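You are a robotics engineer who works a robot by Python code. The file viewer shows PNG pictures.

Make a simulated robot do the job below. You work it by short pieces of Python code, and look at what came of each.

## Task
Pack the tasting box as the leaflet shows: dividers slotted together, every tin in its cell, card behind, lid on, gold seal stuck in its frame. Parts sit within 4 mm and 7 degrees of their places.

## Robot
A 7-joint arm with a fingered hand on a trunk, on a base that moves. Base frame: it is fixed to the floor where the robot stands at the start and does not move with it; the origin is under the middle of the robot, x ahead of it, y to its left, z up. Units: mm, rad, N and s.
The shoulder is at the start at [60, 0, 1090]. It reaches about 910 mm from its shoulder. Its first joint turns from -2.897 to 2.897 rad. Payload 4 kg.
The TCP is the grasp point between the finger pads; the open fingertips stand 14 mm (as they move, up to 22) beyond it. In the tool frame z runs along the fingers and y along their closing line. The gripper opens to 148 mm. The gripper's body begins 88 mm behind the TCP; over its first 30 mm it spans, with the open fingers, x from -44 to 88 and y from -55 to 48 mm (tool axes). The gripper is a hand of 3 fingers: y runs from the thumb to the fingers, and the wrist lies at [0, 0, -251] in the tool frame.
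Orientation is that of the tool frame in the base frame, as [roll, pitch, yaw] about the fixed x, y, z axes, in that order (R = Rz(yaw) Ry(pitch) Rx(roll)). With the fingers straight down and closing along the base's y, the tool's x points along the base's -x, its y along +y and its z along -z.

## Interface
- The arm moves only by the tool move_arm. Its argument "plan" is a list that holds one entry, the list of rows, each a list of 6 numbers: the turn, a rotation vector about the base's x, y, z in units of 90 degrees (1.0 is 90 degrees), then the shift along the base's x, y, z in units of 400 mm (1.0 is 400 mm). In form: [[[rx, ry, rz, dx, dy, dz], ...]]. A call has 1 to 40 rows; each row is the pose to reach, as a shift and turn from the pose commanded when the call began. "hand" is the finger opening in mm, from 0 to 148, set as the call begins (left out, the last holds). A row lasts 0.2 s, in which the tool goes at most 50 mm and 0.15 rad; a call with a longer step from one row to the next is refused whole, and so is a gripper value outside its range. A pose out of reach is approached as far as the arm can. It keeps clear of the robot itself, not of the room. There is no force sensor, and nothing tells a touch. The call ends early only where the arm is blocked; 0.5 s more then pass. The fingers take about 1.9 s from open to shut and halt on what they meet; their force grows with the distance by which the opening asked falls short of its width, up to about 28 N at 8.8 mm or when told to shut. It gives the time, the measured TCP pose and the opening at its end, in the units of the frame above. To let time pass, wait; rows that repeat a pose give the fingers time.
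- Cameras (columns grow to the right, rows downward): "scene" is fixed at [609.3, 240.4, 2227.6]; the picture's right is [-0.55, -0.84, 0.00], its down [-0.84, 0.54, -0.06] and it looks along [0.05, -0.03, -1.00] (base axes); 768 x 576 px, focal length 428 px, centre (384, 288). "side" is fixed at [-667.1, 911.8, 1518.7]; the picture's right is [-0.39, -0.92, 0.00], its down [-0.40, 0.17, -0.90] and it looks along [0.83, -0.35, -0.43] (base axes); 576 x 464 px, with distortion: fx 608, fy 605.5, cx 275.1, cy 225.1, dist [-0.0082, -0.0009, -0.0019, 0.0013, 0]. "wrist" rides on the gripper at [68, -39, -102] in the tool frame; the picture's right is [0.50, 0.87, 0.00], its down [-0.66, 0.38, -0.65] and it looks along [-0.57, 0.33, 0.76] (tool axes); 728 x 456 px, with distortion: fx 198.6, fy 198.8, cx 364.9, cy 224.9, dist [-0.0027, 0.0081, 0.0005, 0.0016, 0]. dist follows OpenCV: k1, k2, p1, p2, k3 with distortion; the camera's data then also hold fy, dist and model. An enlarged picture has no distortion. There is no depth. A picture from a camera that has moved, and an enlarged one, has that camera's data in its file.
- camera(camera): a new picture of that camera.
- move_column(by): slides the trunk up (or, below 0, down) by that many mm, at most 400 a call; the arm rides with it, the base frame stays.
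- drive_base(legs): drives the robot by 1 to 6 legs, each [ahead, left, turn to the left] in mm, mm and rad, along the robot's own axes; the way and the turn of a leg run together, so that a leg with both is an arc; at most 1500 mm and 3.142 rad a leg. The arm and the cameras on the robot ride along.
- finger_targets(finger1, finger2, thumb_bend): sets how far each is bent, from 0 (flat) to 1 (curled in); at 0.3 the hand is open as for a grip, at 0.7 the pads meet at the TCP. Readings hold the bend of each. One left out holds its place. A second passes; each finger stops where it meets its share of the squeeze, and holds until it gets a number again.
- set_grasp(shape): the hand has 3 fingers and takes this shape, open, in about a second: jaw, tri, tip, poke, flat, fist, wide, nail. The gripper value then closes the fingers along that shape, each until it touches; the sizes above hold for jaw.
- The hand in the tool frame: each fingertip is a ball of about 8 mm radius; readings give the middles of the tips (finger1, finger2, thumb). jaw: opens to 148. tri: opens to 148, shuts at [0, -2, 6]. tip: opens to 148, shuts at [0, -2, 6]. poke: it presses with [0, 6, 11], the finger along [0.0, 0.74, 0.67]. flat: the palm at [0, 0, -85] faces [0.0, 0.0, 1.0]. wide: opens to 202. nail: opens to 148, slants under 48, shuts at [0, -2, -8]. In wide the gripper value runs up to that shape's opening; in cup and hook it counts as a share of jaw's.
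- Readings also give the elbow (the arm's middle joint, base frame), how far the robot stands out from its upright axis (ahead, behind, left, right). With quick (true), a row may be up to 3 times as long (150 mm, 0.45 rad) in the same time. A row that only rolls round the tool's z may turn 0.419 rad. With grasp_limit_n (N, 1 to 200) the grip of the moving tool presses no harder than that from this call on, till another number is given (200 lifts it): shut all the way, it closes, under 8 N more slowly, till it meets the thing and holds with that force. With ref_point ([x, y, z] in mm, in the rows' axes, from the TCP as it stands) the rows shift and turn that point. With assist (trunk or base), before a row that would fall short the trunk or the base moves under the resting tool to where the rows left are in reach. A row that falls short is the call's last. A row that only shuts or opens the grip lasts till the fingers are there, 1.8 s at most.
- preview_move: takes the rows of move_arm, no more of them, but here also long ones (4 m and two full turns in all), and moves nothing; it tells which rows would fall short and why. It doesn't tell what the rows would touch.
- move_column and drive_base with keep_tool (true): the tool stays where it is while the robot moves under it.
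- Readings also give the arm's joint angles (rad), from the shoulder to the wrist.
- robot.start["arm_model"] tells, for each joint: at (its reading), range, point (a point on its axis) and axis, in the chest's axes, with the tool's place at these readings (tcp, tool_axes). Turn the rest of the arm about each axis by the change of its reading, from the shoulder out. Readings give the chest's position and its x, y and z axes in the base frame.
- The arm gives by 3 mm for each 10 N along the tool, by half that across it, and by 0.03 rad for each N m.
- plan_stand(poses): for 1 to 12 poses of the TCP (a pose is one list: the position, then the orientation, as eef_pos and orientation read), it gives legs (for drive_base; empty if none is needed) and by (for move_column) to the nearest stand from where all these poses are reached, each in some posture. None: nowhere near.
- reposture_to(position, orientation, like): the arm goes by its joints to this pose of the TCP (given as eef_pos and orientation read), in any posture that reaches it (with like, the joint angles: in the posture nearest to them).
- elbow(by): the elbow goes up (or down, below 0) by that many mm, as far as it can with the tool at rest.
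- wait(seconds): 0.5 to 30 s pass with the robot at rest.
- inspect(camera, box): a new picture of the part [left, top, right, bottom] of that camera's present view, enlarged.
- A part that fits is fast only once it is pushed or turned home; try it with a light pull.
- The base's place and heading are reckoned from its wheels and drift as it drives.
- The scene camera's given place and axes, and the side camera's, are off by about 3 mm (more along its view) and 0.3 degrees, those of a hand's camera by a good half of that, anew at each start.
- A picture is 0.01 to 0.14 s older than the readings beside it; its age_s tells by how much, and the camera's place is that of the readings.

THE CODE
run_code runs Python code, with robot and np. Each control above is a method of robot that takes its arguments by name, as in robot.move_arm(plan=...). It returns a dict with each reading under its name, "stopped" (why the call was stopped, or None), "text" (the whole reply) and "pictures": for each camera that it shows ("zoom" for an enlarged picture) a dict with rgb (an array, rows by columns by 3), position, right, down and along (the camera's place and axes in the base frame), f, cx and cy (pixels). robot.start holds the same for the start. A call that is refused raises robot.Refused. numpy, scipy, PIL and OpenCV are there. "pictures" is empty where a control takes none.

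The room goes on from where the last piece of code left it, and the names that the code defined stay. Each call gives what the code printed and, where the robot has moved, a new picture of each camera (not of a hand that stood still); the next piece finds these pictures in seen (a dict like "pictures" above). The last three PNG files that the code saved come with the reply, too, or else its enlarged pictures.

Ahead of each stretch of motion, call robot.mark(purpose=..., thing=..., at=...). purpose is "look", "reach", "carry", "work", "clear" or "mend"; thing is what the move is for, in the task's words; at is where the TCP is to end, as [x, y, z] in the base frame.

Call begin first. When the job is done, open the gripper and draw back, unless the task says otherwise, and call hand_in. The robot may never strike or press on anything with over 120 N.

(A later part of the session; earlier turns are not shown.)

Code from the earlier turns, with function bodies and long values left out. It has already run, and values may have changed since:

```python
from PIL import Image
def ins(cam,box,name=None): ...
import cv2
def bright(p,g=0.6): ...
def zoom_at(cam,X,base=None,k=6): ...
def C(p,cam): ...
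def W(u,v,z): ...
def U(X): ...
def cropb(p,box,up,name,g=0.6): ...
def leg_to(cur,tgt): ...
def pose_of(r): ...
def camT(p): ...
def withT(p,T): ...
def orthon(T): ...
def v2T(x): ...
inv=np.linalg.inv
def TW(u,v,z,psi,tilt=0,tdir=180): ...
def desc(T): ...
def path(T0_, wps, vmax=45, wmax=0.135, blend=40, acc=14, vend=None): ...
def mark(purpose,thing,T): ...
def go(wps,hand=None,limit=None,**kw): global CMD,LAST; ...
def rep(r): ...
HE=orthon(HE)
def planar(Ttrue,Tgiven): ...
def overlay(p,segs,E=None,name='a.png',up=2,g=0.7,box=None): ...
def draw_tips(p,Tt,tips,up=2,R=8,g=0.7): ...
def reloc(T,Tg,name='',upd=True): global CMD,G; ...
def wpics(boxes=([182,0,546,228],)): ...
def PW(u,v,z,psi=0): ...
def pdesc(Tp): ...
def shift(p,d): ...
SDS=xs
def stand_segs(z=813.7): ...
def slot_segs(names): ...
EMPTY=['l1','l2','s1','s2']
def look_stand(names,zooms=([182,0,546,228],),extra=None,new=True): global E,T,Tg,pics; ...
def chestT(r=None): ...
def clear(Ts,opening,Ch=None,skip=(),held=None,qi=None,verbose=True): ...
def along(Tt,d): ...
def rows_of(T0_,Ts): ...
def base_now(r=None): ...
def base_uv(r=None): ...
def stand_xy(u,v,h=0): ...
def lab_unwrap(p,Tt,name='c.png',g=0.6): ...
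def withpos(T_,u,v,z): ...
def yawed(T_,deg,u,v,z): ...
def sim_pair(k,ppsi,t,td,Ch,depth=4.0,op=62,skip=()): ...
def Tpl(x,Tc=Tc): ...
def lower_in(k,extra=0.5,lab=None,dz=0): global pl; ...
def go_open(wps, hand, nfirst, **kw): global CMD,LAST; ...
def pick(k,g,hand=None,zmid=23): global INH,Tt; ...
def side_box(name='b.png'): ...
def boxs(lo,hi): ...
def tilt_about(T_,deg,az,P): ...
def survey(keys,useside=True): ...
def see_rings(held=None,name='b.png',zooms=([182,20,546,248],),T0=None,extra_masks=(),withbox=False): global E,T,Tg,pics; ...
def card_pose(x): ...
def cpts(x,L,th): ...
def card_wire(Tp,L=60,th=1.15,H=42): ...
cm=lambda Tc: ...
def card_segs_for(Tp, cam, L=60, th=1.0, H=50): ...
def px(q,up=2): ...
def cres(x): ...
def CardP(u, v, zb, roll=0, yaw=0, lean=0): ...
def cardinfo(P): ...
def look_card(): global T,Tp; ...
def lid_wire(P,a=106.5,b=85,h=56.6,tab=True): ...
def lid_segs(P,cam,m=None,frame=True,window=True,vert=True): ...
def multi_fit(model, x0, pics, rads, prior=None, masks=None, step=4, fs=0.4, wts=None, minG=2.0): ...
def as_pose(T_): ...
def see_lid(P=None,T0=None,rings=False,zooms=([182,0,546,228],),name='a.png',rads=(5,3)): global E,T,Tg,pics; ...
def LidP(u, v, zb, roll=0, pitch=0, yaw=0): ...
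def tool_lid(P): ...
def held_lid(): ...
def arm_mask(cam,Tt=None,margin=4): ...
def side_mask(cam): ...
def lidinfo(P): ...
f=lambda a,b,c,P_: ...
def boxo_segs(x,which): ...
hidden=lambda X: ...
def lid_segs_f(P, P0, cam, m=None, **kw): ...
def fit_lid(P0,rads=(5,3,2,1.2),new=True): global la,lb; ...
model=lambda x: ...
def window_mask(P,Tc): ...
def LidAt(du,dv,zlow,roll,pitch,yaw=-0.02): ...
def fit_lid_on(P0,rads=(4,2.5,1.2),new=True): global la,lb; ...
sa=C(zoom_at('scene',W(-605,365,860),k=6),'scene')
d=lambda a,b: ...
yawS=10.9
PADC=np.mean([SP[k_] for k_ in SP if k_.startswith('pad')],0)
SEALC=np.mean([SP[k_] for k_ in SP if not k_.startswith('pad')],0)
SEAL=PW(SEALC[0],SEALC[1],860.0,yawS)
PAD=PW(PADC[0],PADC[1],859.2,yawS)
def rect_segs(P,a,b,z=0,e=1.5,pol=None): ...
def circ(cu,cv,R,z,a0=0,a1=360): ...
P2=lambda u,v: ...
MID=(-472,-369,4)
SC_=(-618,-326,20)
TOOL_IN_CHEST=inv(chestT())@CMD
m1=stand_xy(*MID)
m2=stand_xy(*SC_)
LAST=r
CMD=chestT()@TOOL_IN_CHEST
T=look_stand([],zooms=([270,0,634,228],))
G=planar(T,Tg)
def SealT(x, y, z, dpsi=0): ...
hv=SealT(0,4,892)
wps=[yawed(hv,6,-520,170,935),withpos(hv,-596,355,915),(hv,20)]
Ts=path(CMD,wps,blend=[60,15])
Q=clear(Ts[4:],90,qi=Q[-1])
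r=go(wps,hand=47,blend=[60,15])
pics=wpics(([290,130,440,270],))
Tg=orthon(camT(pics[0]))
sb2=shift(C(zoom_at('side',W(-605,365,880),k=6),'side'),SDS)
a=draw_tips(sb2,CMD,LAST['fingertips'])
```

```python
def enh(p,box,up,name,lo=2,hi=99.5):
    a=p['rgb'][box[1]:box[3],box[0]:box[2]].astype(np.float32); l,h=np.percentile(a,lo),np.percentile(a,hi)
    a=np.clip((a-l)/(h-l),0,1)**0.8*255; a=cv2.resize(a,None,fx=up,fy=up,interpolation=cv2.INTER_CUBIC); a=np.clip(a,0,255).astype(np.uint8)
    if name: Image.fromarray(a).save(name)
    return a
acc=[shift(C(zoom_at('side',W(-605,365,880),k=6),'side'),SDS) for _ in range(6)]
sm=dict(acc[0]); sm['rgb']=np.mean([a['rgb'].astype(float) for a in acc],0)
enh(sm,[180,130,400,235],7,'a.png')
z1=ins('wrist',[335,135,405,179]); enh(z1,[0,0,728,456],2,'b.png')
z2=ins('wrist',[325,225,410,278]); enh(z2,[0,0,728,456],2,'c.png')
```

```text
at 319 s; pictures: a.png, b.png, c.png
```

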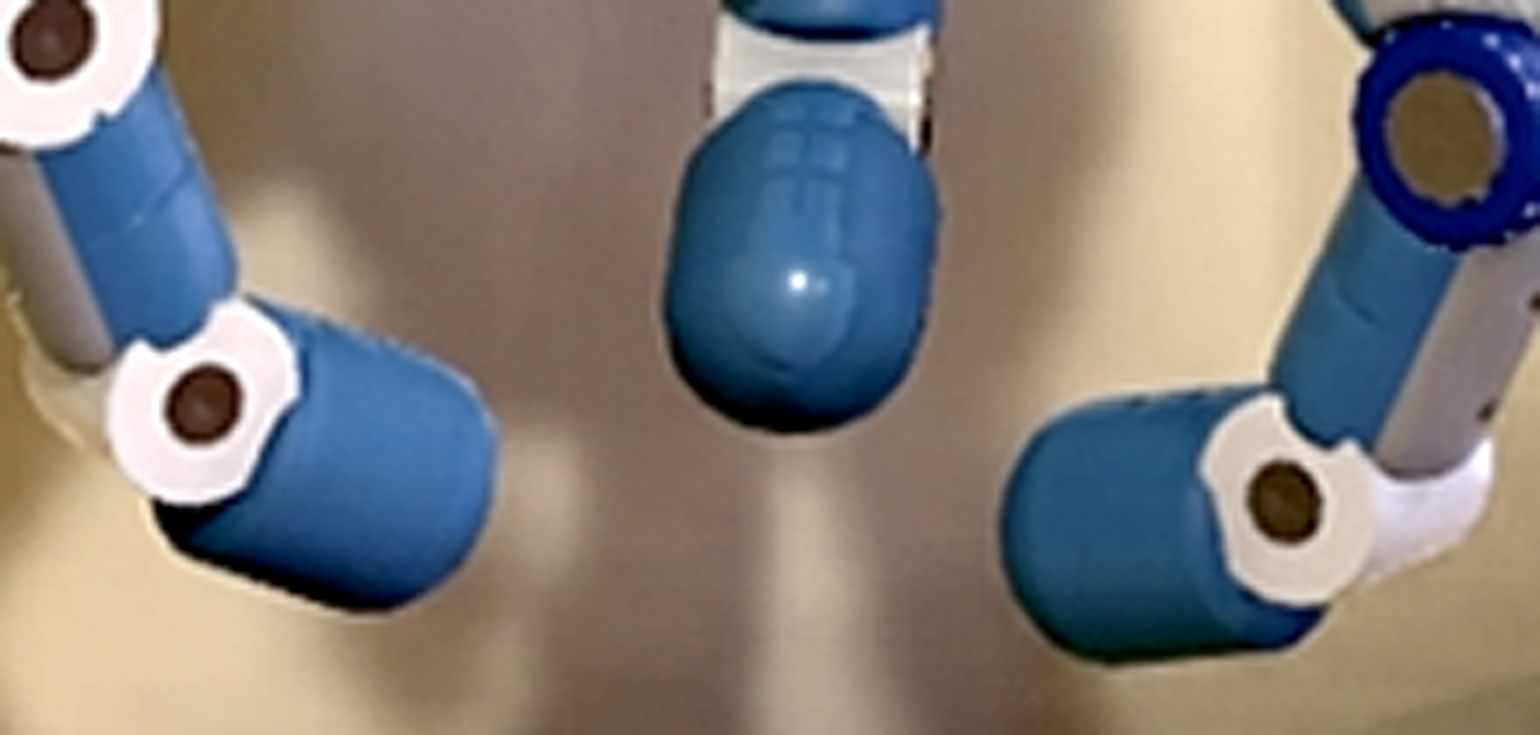

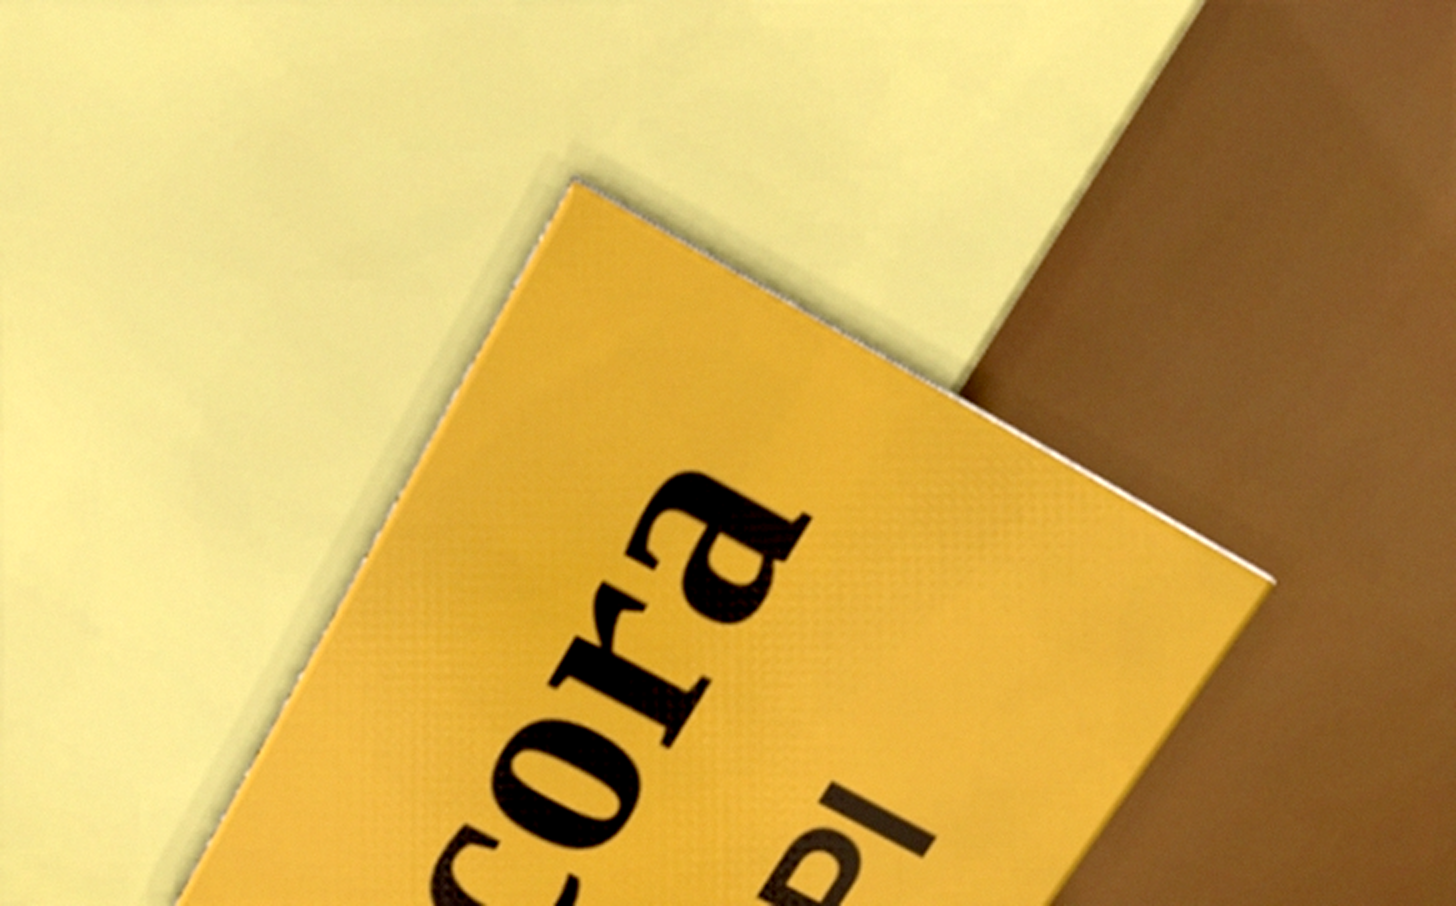

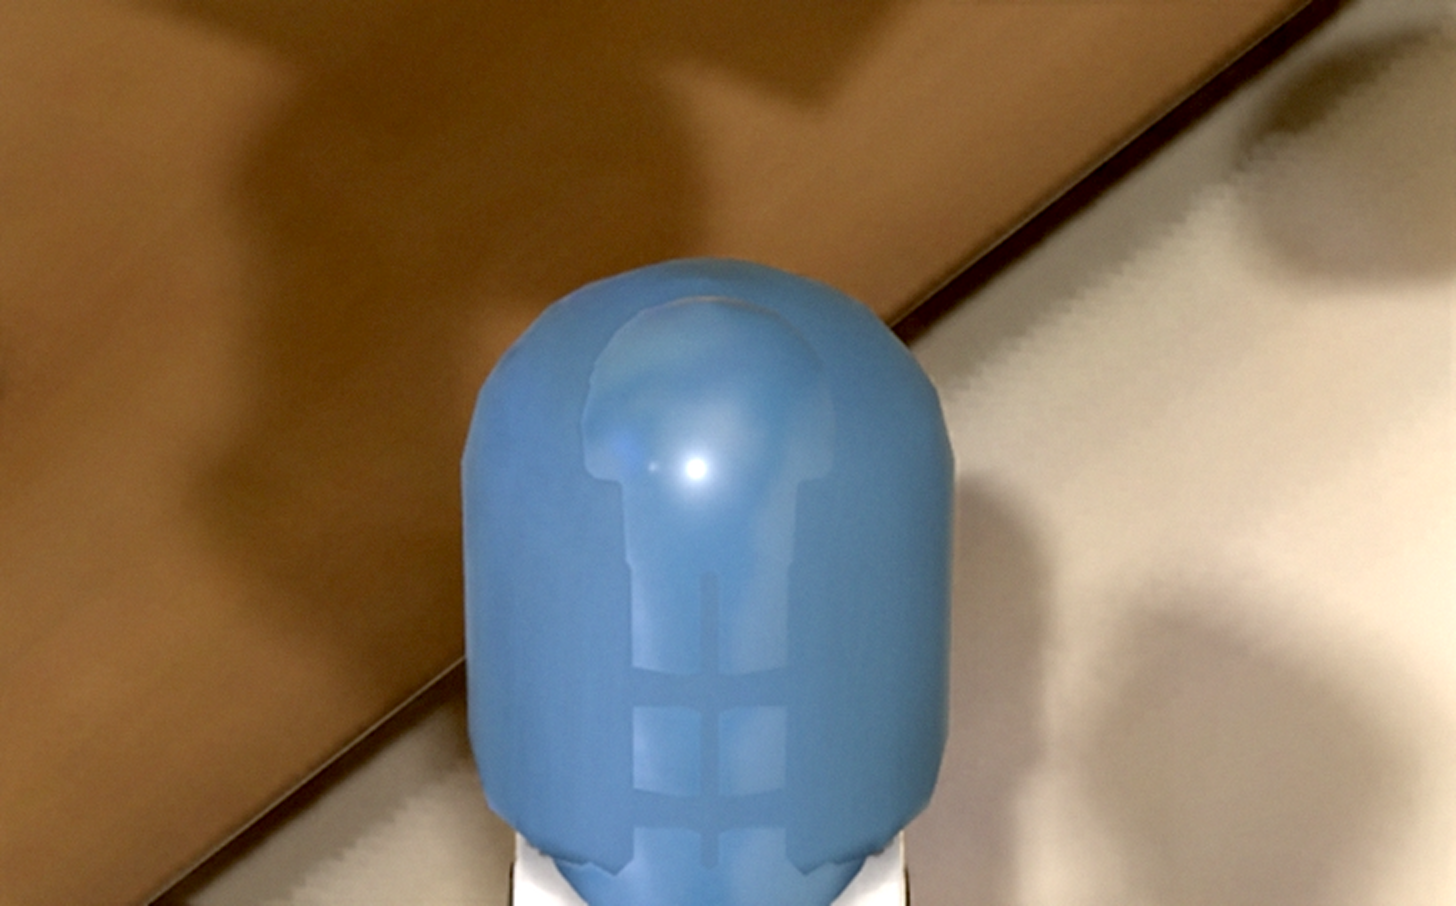

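```python
YB=np.array([1.0,1.0,0.3]); GOLD=np.array([0.6,0.0,-1.0])
def disp_segs(PADp,SEALp,sa_=25.0,sb_=13.25,pa_=40.0,pb_=30.0):
    f=lambda P,x,y:(P@[x,y,0,1])[:3]; ex,ey=PADp[:3,0],PADp[:3,1]; S=[]
    S+=[(f(PADp,-pa_+2,-pb_),f(PADp,pa_-2,-pb_),(ey,YB)),(f(PADp,-pa_,-pb_+2),f(PADp,-pa_,pb_-2),(ex,YB)),(f(PADp,pa_,-pb_+2),f(PADp,pa_,pb_-2),(-ex,YB)),
        (f(PADp,-pa_+2,pb_),f(PADp,-27,pb_),(-ey,YB)),(f(PADp,27,pb_),f(PADp,pa_-2,pb_),(-ey,YB))]
    ex,ey=SEALp[:3,0],SEALp[:3,1]
    S+=[(f(SEALp,-sa_+1,-sb_),f(SEALp,sa_-1,-sb_),(ey,np.array([0,-0.3,-1.0]))),(f(SEALp,-sa_+1,sb_),f(SEALp,sa_-1,sb_),(-ey,np.array([1,0.7,0.0])))]
    for s_ in (-1,1):
        S+=[(f(SEALp,s_*sa_,-sb_+1),f(SEALp,s_*sa_,-1.5),(-s_*ex,np.array([0,-0.3,-1.0]))),(f(SEALp,s_*sa_,1.5),f(SEALp,s_*sa_,sb_-1),(-s_*ex,np.array([1,0.7,0.0])))]
    return S
def mk(x):
    P=PW(PADC[0]+x[0],PADC[1]+x[1],859.5,yawS+x[2]); return P,P@v2T([x[3],29.2+x[4],1.0,0,0,np.radians(x[5])])
def model(x):
    P,S=mk(x); return [(sa,disp_segs(P,S,*x[6:10]))]
x,E,s=multi_fit(model,[0,0,0,0,0,0,25,13.25,40,30],[sa],(4,2,1.2)); print(x.round(2))
PAD,SEAL=mk(x); DIM=tuple(x[6:10]); overlay(sa,model(x)[0][1],E[0],'b.png',up=4,box=(300,180,540,420))
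def nail_mask(Tc,tips,R=12.5):
    Tt=Tc@inv(HE); pts=[]
    for i in range(3):
        t_=np.array(tips[i],float); er=np.r_[t_[:2],0]; er/=np.linalg.norm(er)
        J=[t_+[0,0,2],t_+20*er+[0,0,-3],t_+36*er+[0,0,-35],38*er+[0,0,-88]]
        for k in range(3): pts+=[J[k]+t*(J[k+1]-J[k]) for t in np.linspace(0,1,8)]
    c=np.array(pts)@Tt[:3,:3].T+Tt[:3,3]-Tc[:3,3]; d=np.linalg.norm(c,axis=1); dirs=c/d[:,None]; cosr=np.sqrt(1-(R/d)**2)
    def m_(X):
        x=X-Tc[:3,3]; return bool(np.any(dirs@(x/np.linalg.norm(x))>cosr))
    return m_
def see_disp(T0=None,sg=None,zooms=([255,60,475,260],),name='a.png',rads=(5,3)):
    global pics,Tg,T,E
    pics=wpics(zooms); Tg=orthon(camT(pics[0])); Tc=CMD@HE if T0 is None else T0
    mm=nail_mask(Tc,LAST['fingertips']); sg=disp_segs(PAD,SEAL,*DIM) if sg is None else sg
    pr=lambda x:0.1*np.r_[x[:3]/3,x[3:6]/0.01]
    x,E,s=multi_fit(lambda x:[(withT(pics[0],Tc@v2T(x)),sg)],np.zeros(6),pics[:1],rads,prior=pr,masks=[mm],step=2)
    x,E,s=multi_fit(lambda x:[(withT(p,Tc@v2T(x)),sg) for p in pics[1:]],x,pics[1:],(3,1.5),prior=pr,masks=[mm]*len(pics))
    T=Tc@v2T(x); Tt=T@inv(HE); print('tool',desc(Tt),'minus cmd',desc(Tt)[:4]-desc(CMD)[:4]); print('read',desc(G@pose_of(LAST)))
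    print('tips in the seal frame',[((inv(SEAL)@Tt@np.r_[t_,1])[:3]).round(1).tolist() for t_ in LAST['fingertips']])
    overlay(withT(pics[1],T),sg,E[0],name,up=2); return T
T=see_disp()
```

```text
fit n [83] med 0.04
[ 0.34 -0.19  0.13  0.08  0.08 -0.02 25.22 13.52 40.39 30.25]
fit n [129] med 0.081
fit n [61] med 0.085
tool [-606.72  373.    890.75   10.77    1.13 -127.54] minus cmd [-2.32 -0.41 -1.25 -0.13]
read [-604.86  373.93  891.98   10.84    1.   -142.  ]
tips in the seal frame [[-24.3, 19.4, 38.5], [30.6, 18.5, 38.6], [2.5, -29.6, 37.8]]
at 319 s; pictures: b.png, a.png
```

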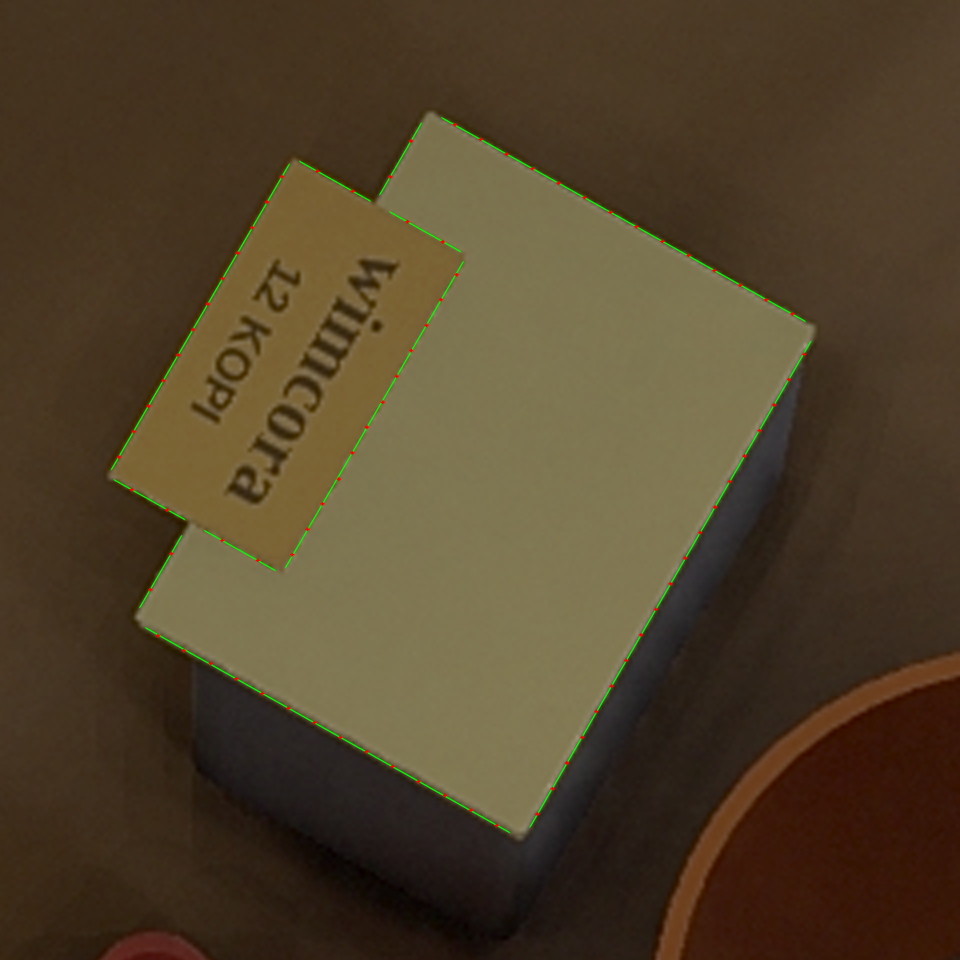

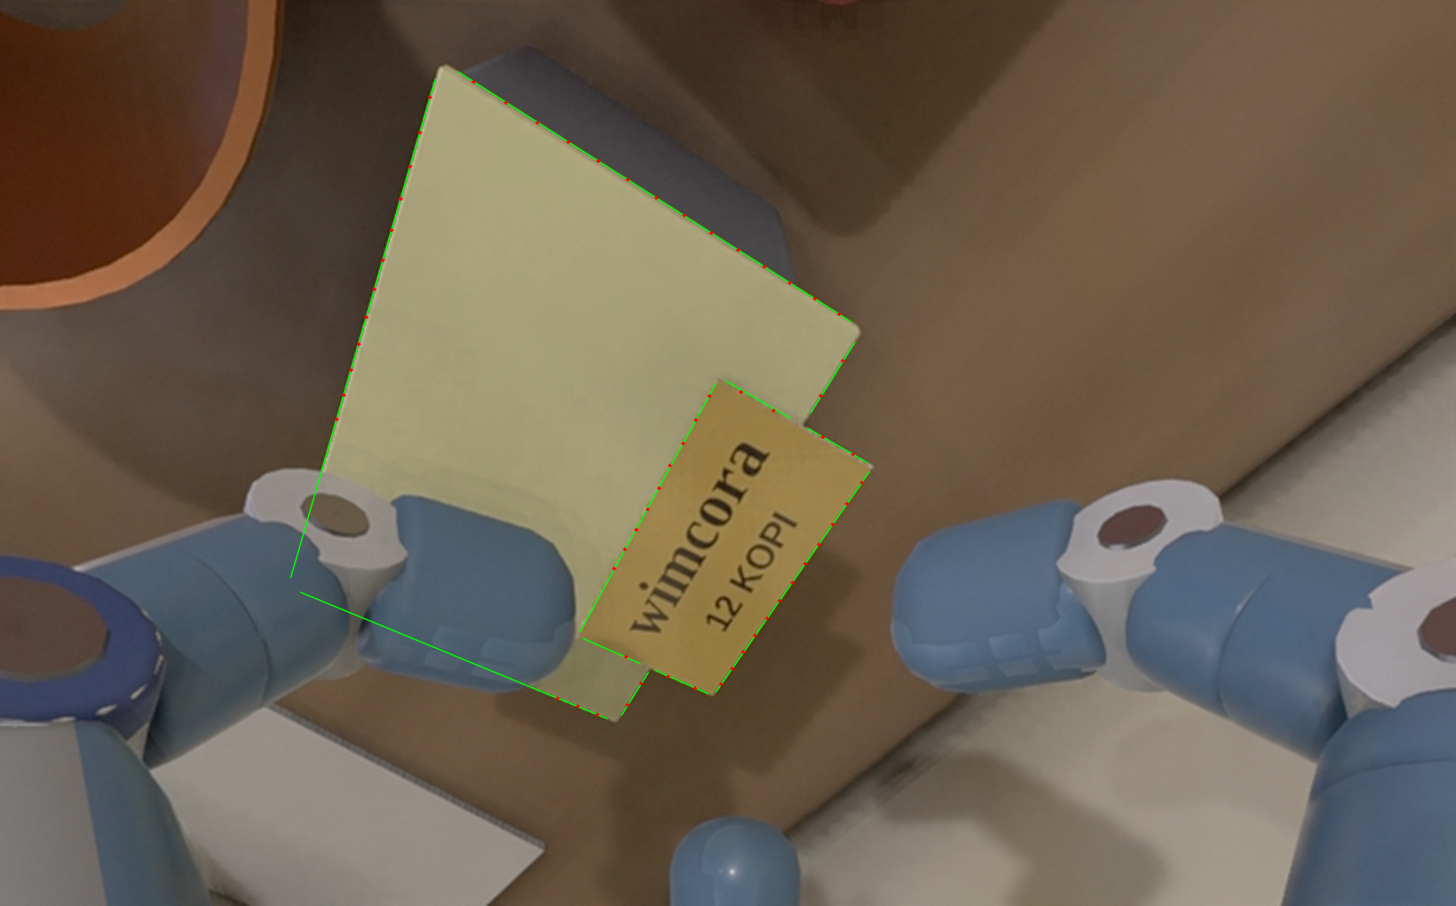

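```python
reloc(T,Tg,'over seal'); yawS=pdesc(SEAL)[5]; ZP=PAD[2,3]; print(pdesc(SEAL),ZP)
def SealT(x,y,z,tilt=1.0,dpsi=0):
    X=U((SEAL@[x,y,0,1])[:3]); return TW(X[0],X[1],z,yawS+dpsi,tilt,yawS)
Ch=chestT(); sh=(Ch@[60,0,0,1])[:3]
for tl in (0,1,2):
    Tt=SealT(0,6.5,861,tl); r_=robot.preview_move(plan=[rows_of(CMD,[Tt])]); print(tl,round(np.linalg.norm(along(Tt,-251)[:3,3]-sh),1),r_['text'][:200])
```

```text
vision [-606.72  373.    890.75   10.77    1.13 -127.54] | minus cmd [-2.32 -0.41 -1.25 -0.13]
[-604.82  369.4   860.5     0.      0.     11.02] 859.5
0 646.3 every row is in reach
fingertips at the last pose, as now bent (base frame): [[979.0, -20.0, 869.0], [1000.0, -70.0, 869.0], [947.0, -64.0, 869.0]]
1 650.6 every row is in reach
fingertips at the last pose, as now bent (base frame): [[979.0, -20.0, 869.0], [1001.0, -70.0, 869.0], [947.0, -64.0, 870.0]]
2 654.9 every row is in reach
fingertips at the last pose, as now bent (base frame): [[979.0, -20.0, 868.0], [1001.0, -69.0, 869.0], [947.0, -64.0, 870.0]]
at 319 s; pictures: scene, wrist, side
```

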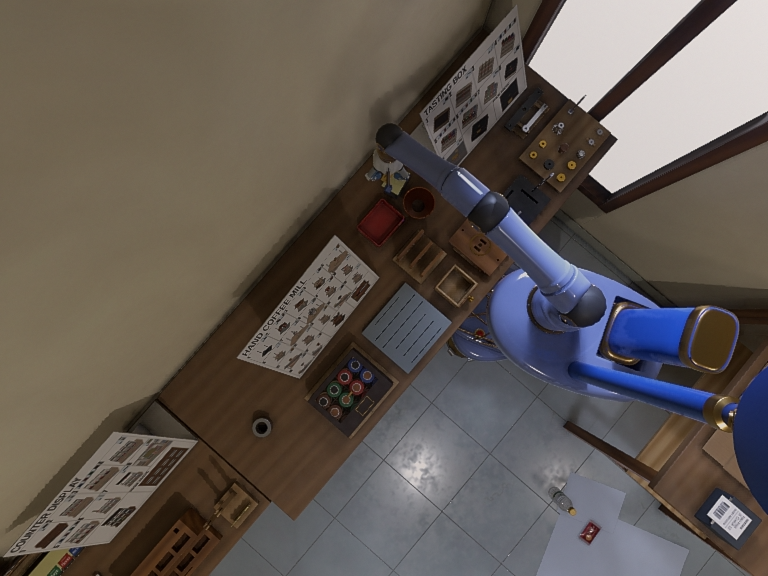

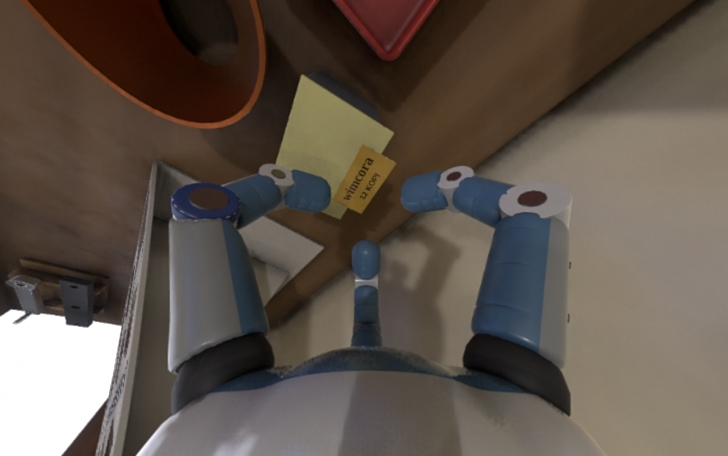

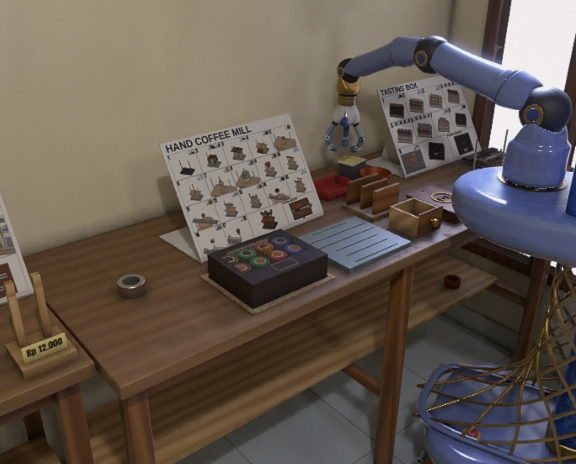

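```python
r=go([(SealT(0,6.5,875,1.2),8)],hand=58); print(r['bend'])
T=see_disp()
sb2=shift(C(zoom_at('side',W(-605,365,880),k=6),'side'),SDS); a=draw_tips(sb2,T@inv(HE),LAST['fingertips']); Image.fromarray(a).save('b.png')
cropb(sb2,[190,150,390,310],7,'c.png',g=0.6)
```

```text
t 319.8 read [-606.76  378.21  876.64   11.07    1.33   23.55] cmd [-603.57  375.78  875.     11.02    1.2 ] open 58.4 tips [[32.0, 19.5, -2.1], [-32.2, 18.0, -3.1], [0.1, -36.7, -2.2]] q [0.335, 1.328, -0.103, 0.571, 0.094, 1.269, -0.23] stop None
[0.56, 0.56, 0.46]
fit n [146] med 0.085
fit n [69] med 0.108
tool [-603.32  376.63  875.71   11.18    1.36    4.18] minus cmd [0.25 0.85 0.71 0.16]
read [-606.76  378.21  876.64   11.07    1.33   23.55]
tips in the seal frame [[-32.1, 26.8, 16.9], [32.1, 25.5, 17.8], [-0.1, -29.3, 18.3]]
at 320 s; pictures: scene, wrist, side, a.png, b.png, c.png
```

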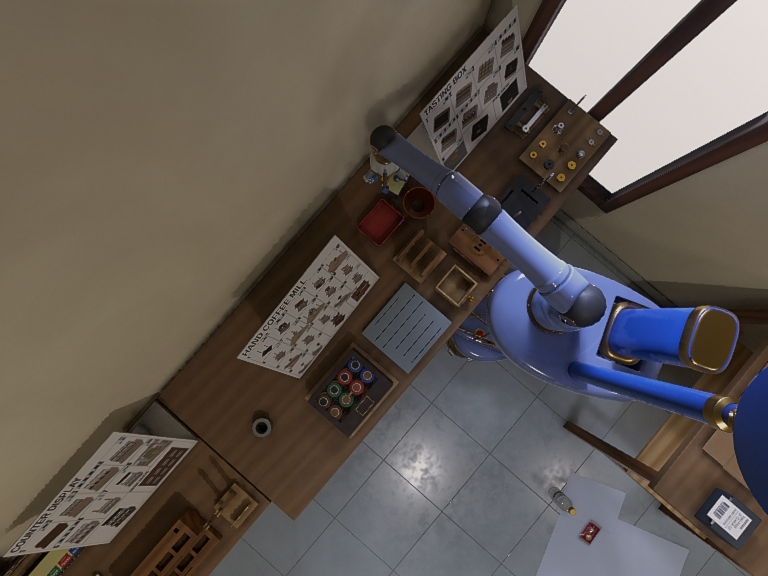

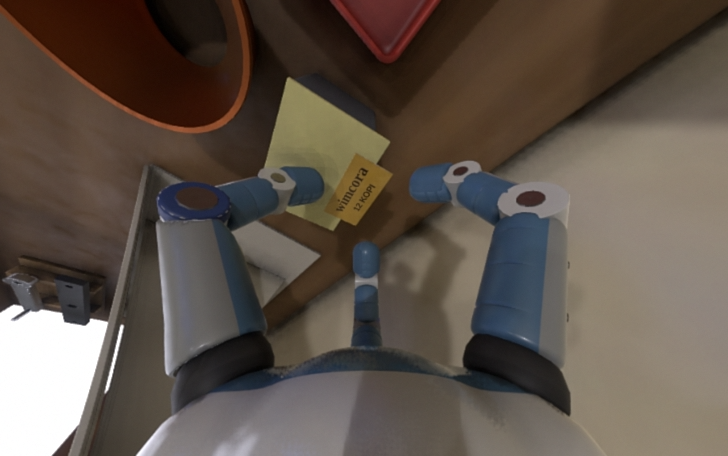

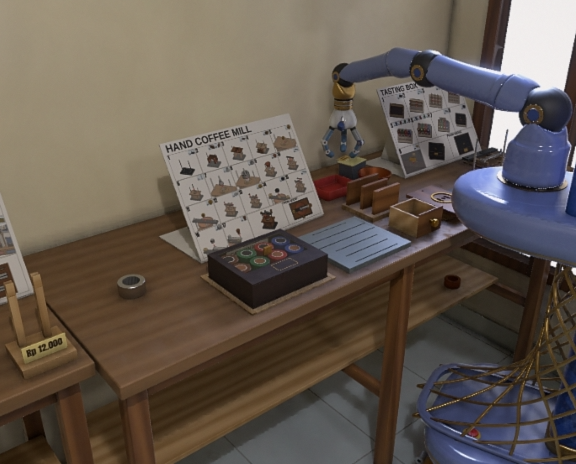

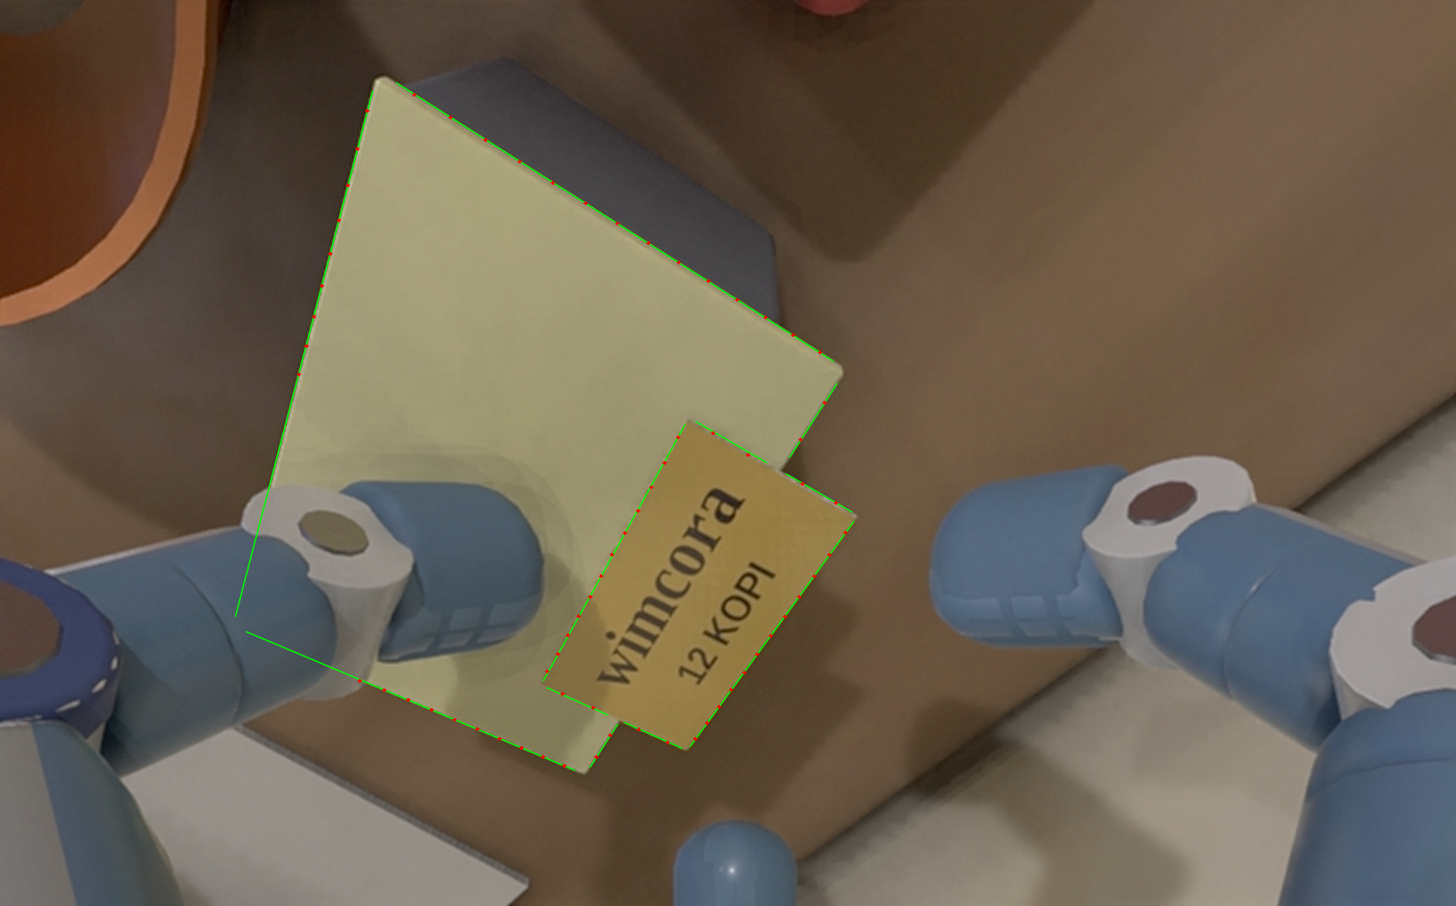

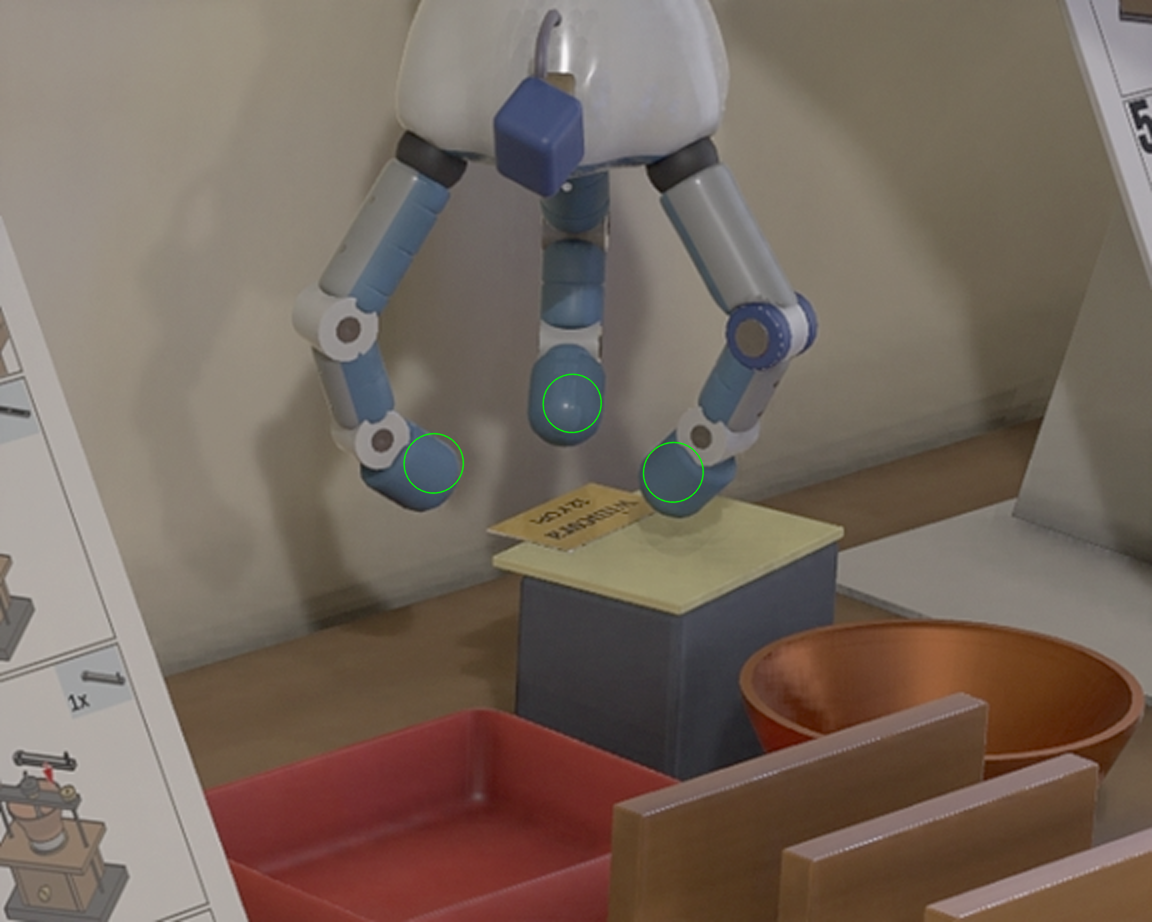

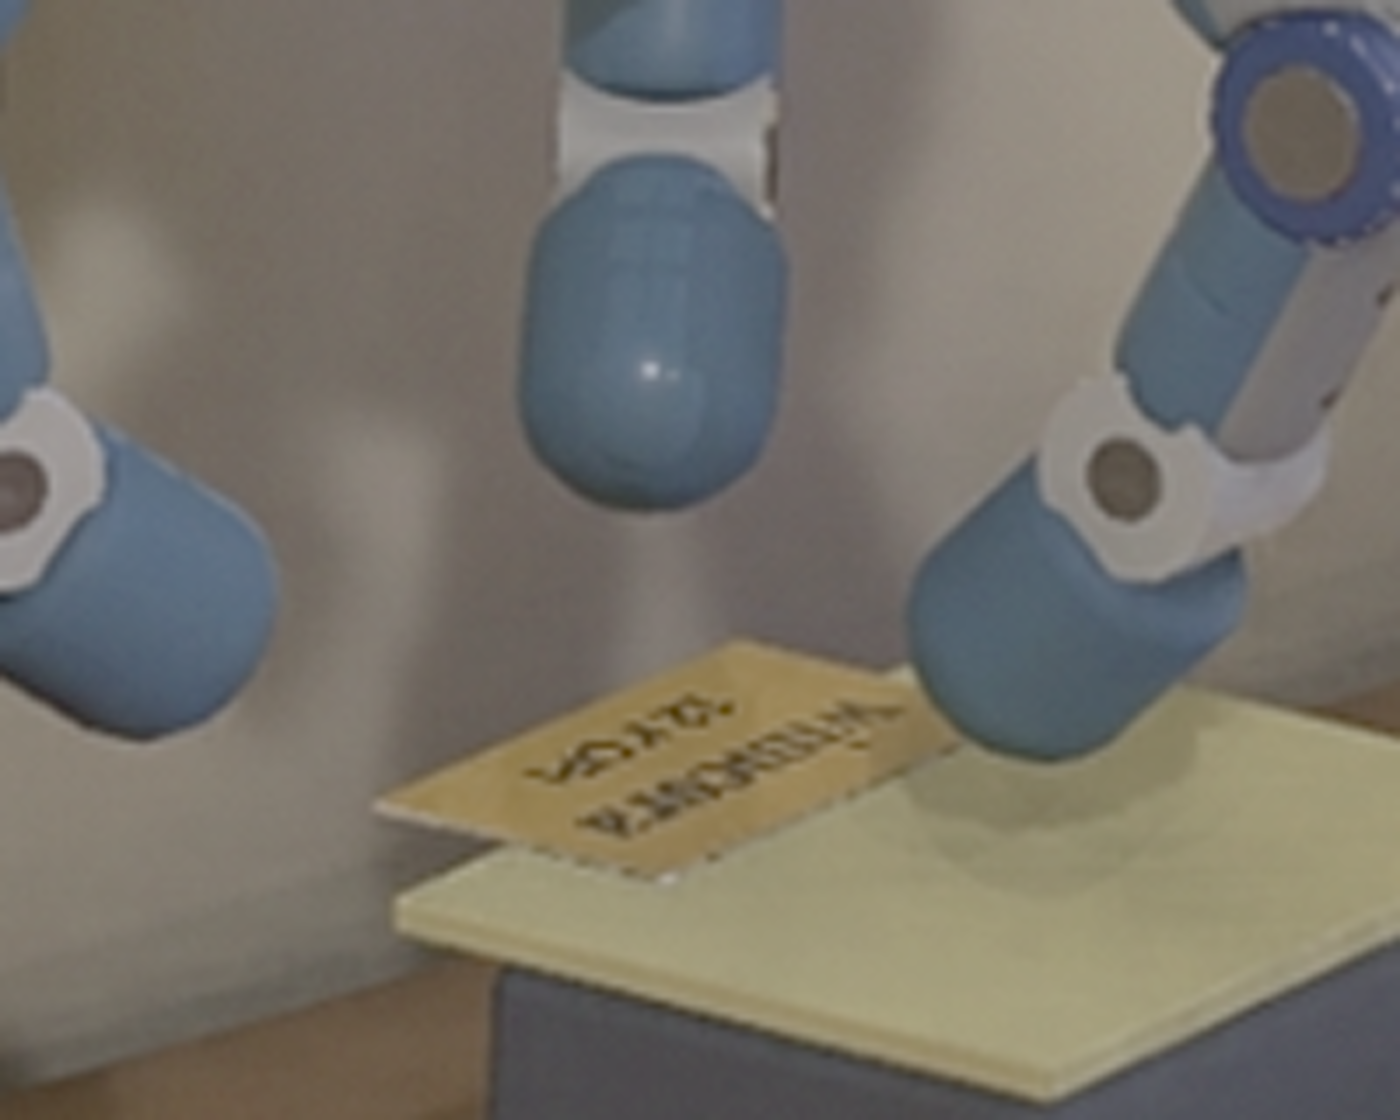

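```python
reloc(T,Tg,'near seal'); Zfree=ins('wrist',[260,150,460,275]); tips_free=np.array(LAST['fingertips'])
r=go([(SealT(0,6.8,866.0,1.3,0.1),3.5)]); print(r['bend'])
T=see_disp()
Z1=ins('wrist',[260,150,460,275])
Image.fromarray(np.dstack([bright(Zfree,0.6)[...,2],bright(Z1,0.6)[...,2],bright(Z1,0.6)[...,2]])).resize((1456,912),Image.BICUBIC).save('b.png')
sb2=shift(C(zoom_at('side',W(-605,365,880),k=6),'side'),SDS)
cropb(sb2,[190,170,390,320],7,'c.png',g=0.6)
```

```text
vision [-603.32  376.63  875.71   11.18    1.36    4.18] | minus cmd [0.25 0.85 0.71 0.16]
t 320.6 read [-605.91  377.04  866.37   11.07    1.33   23.55] cmd [-603.52  376.07  866.     11.12    1.3 ] open 58.2 tips [[32.0, 19.5, -2.1], [-32.2, 18.0, -3.1], [0.1, -36.7, -2.2]] q [0.335, 1.347, -0.101, 0.56, 0.094, 1.26, -0.23] stop None
[0.56, 0.56, 0.46]
fit n [148] med 0.084
fit n [70] med 0.104
tool [-603.42  376.8   866.23   11.14    1.34    2.79] minus cmd [0.1  0.73 0.23 0.02]
read [-605.91  377.04  866.37   11.07    1.33   23.55]
tips in the seal frame [[-32.0, 27.0, 7.5], [32.2, 25.7, 8.3], [0.0, -29.1, 8.8]]
at 321 s; pictures: scene, wrist, side, a.png, b.png, c.png
```

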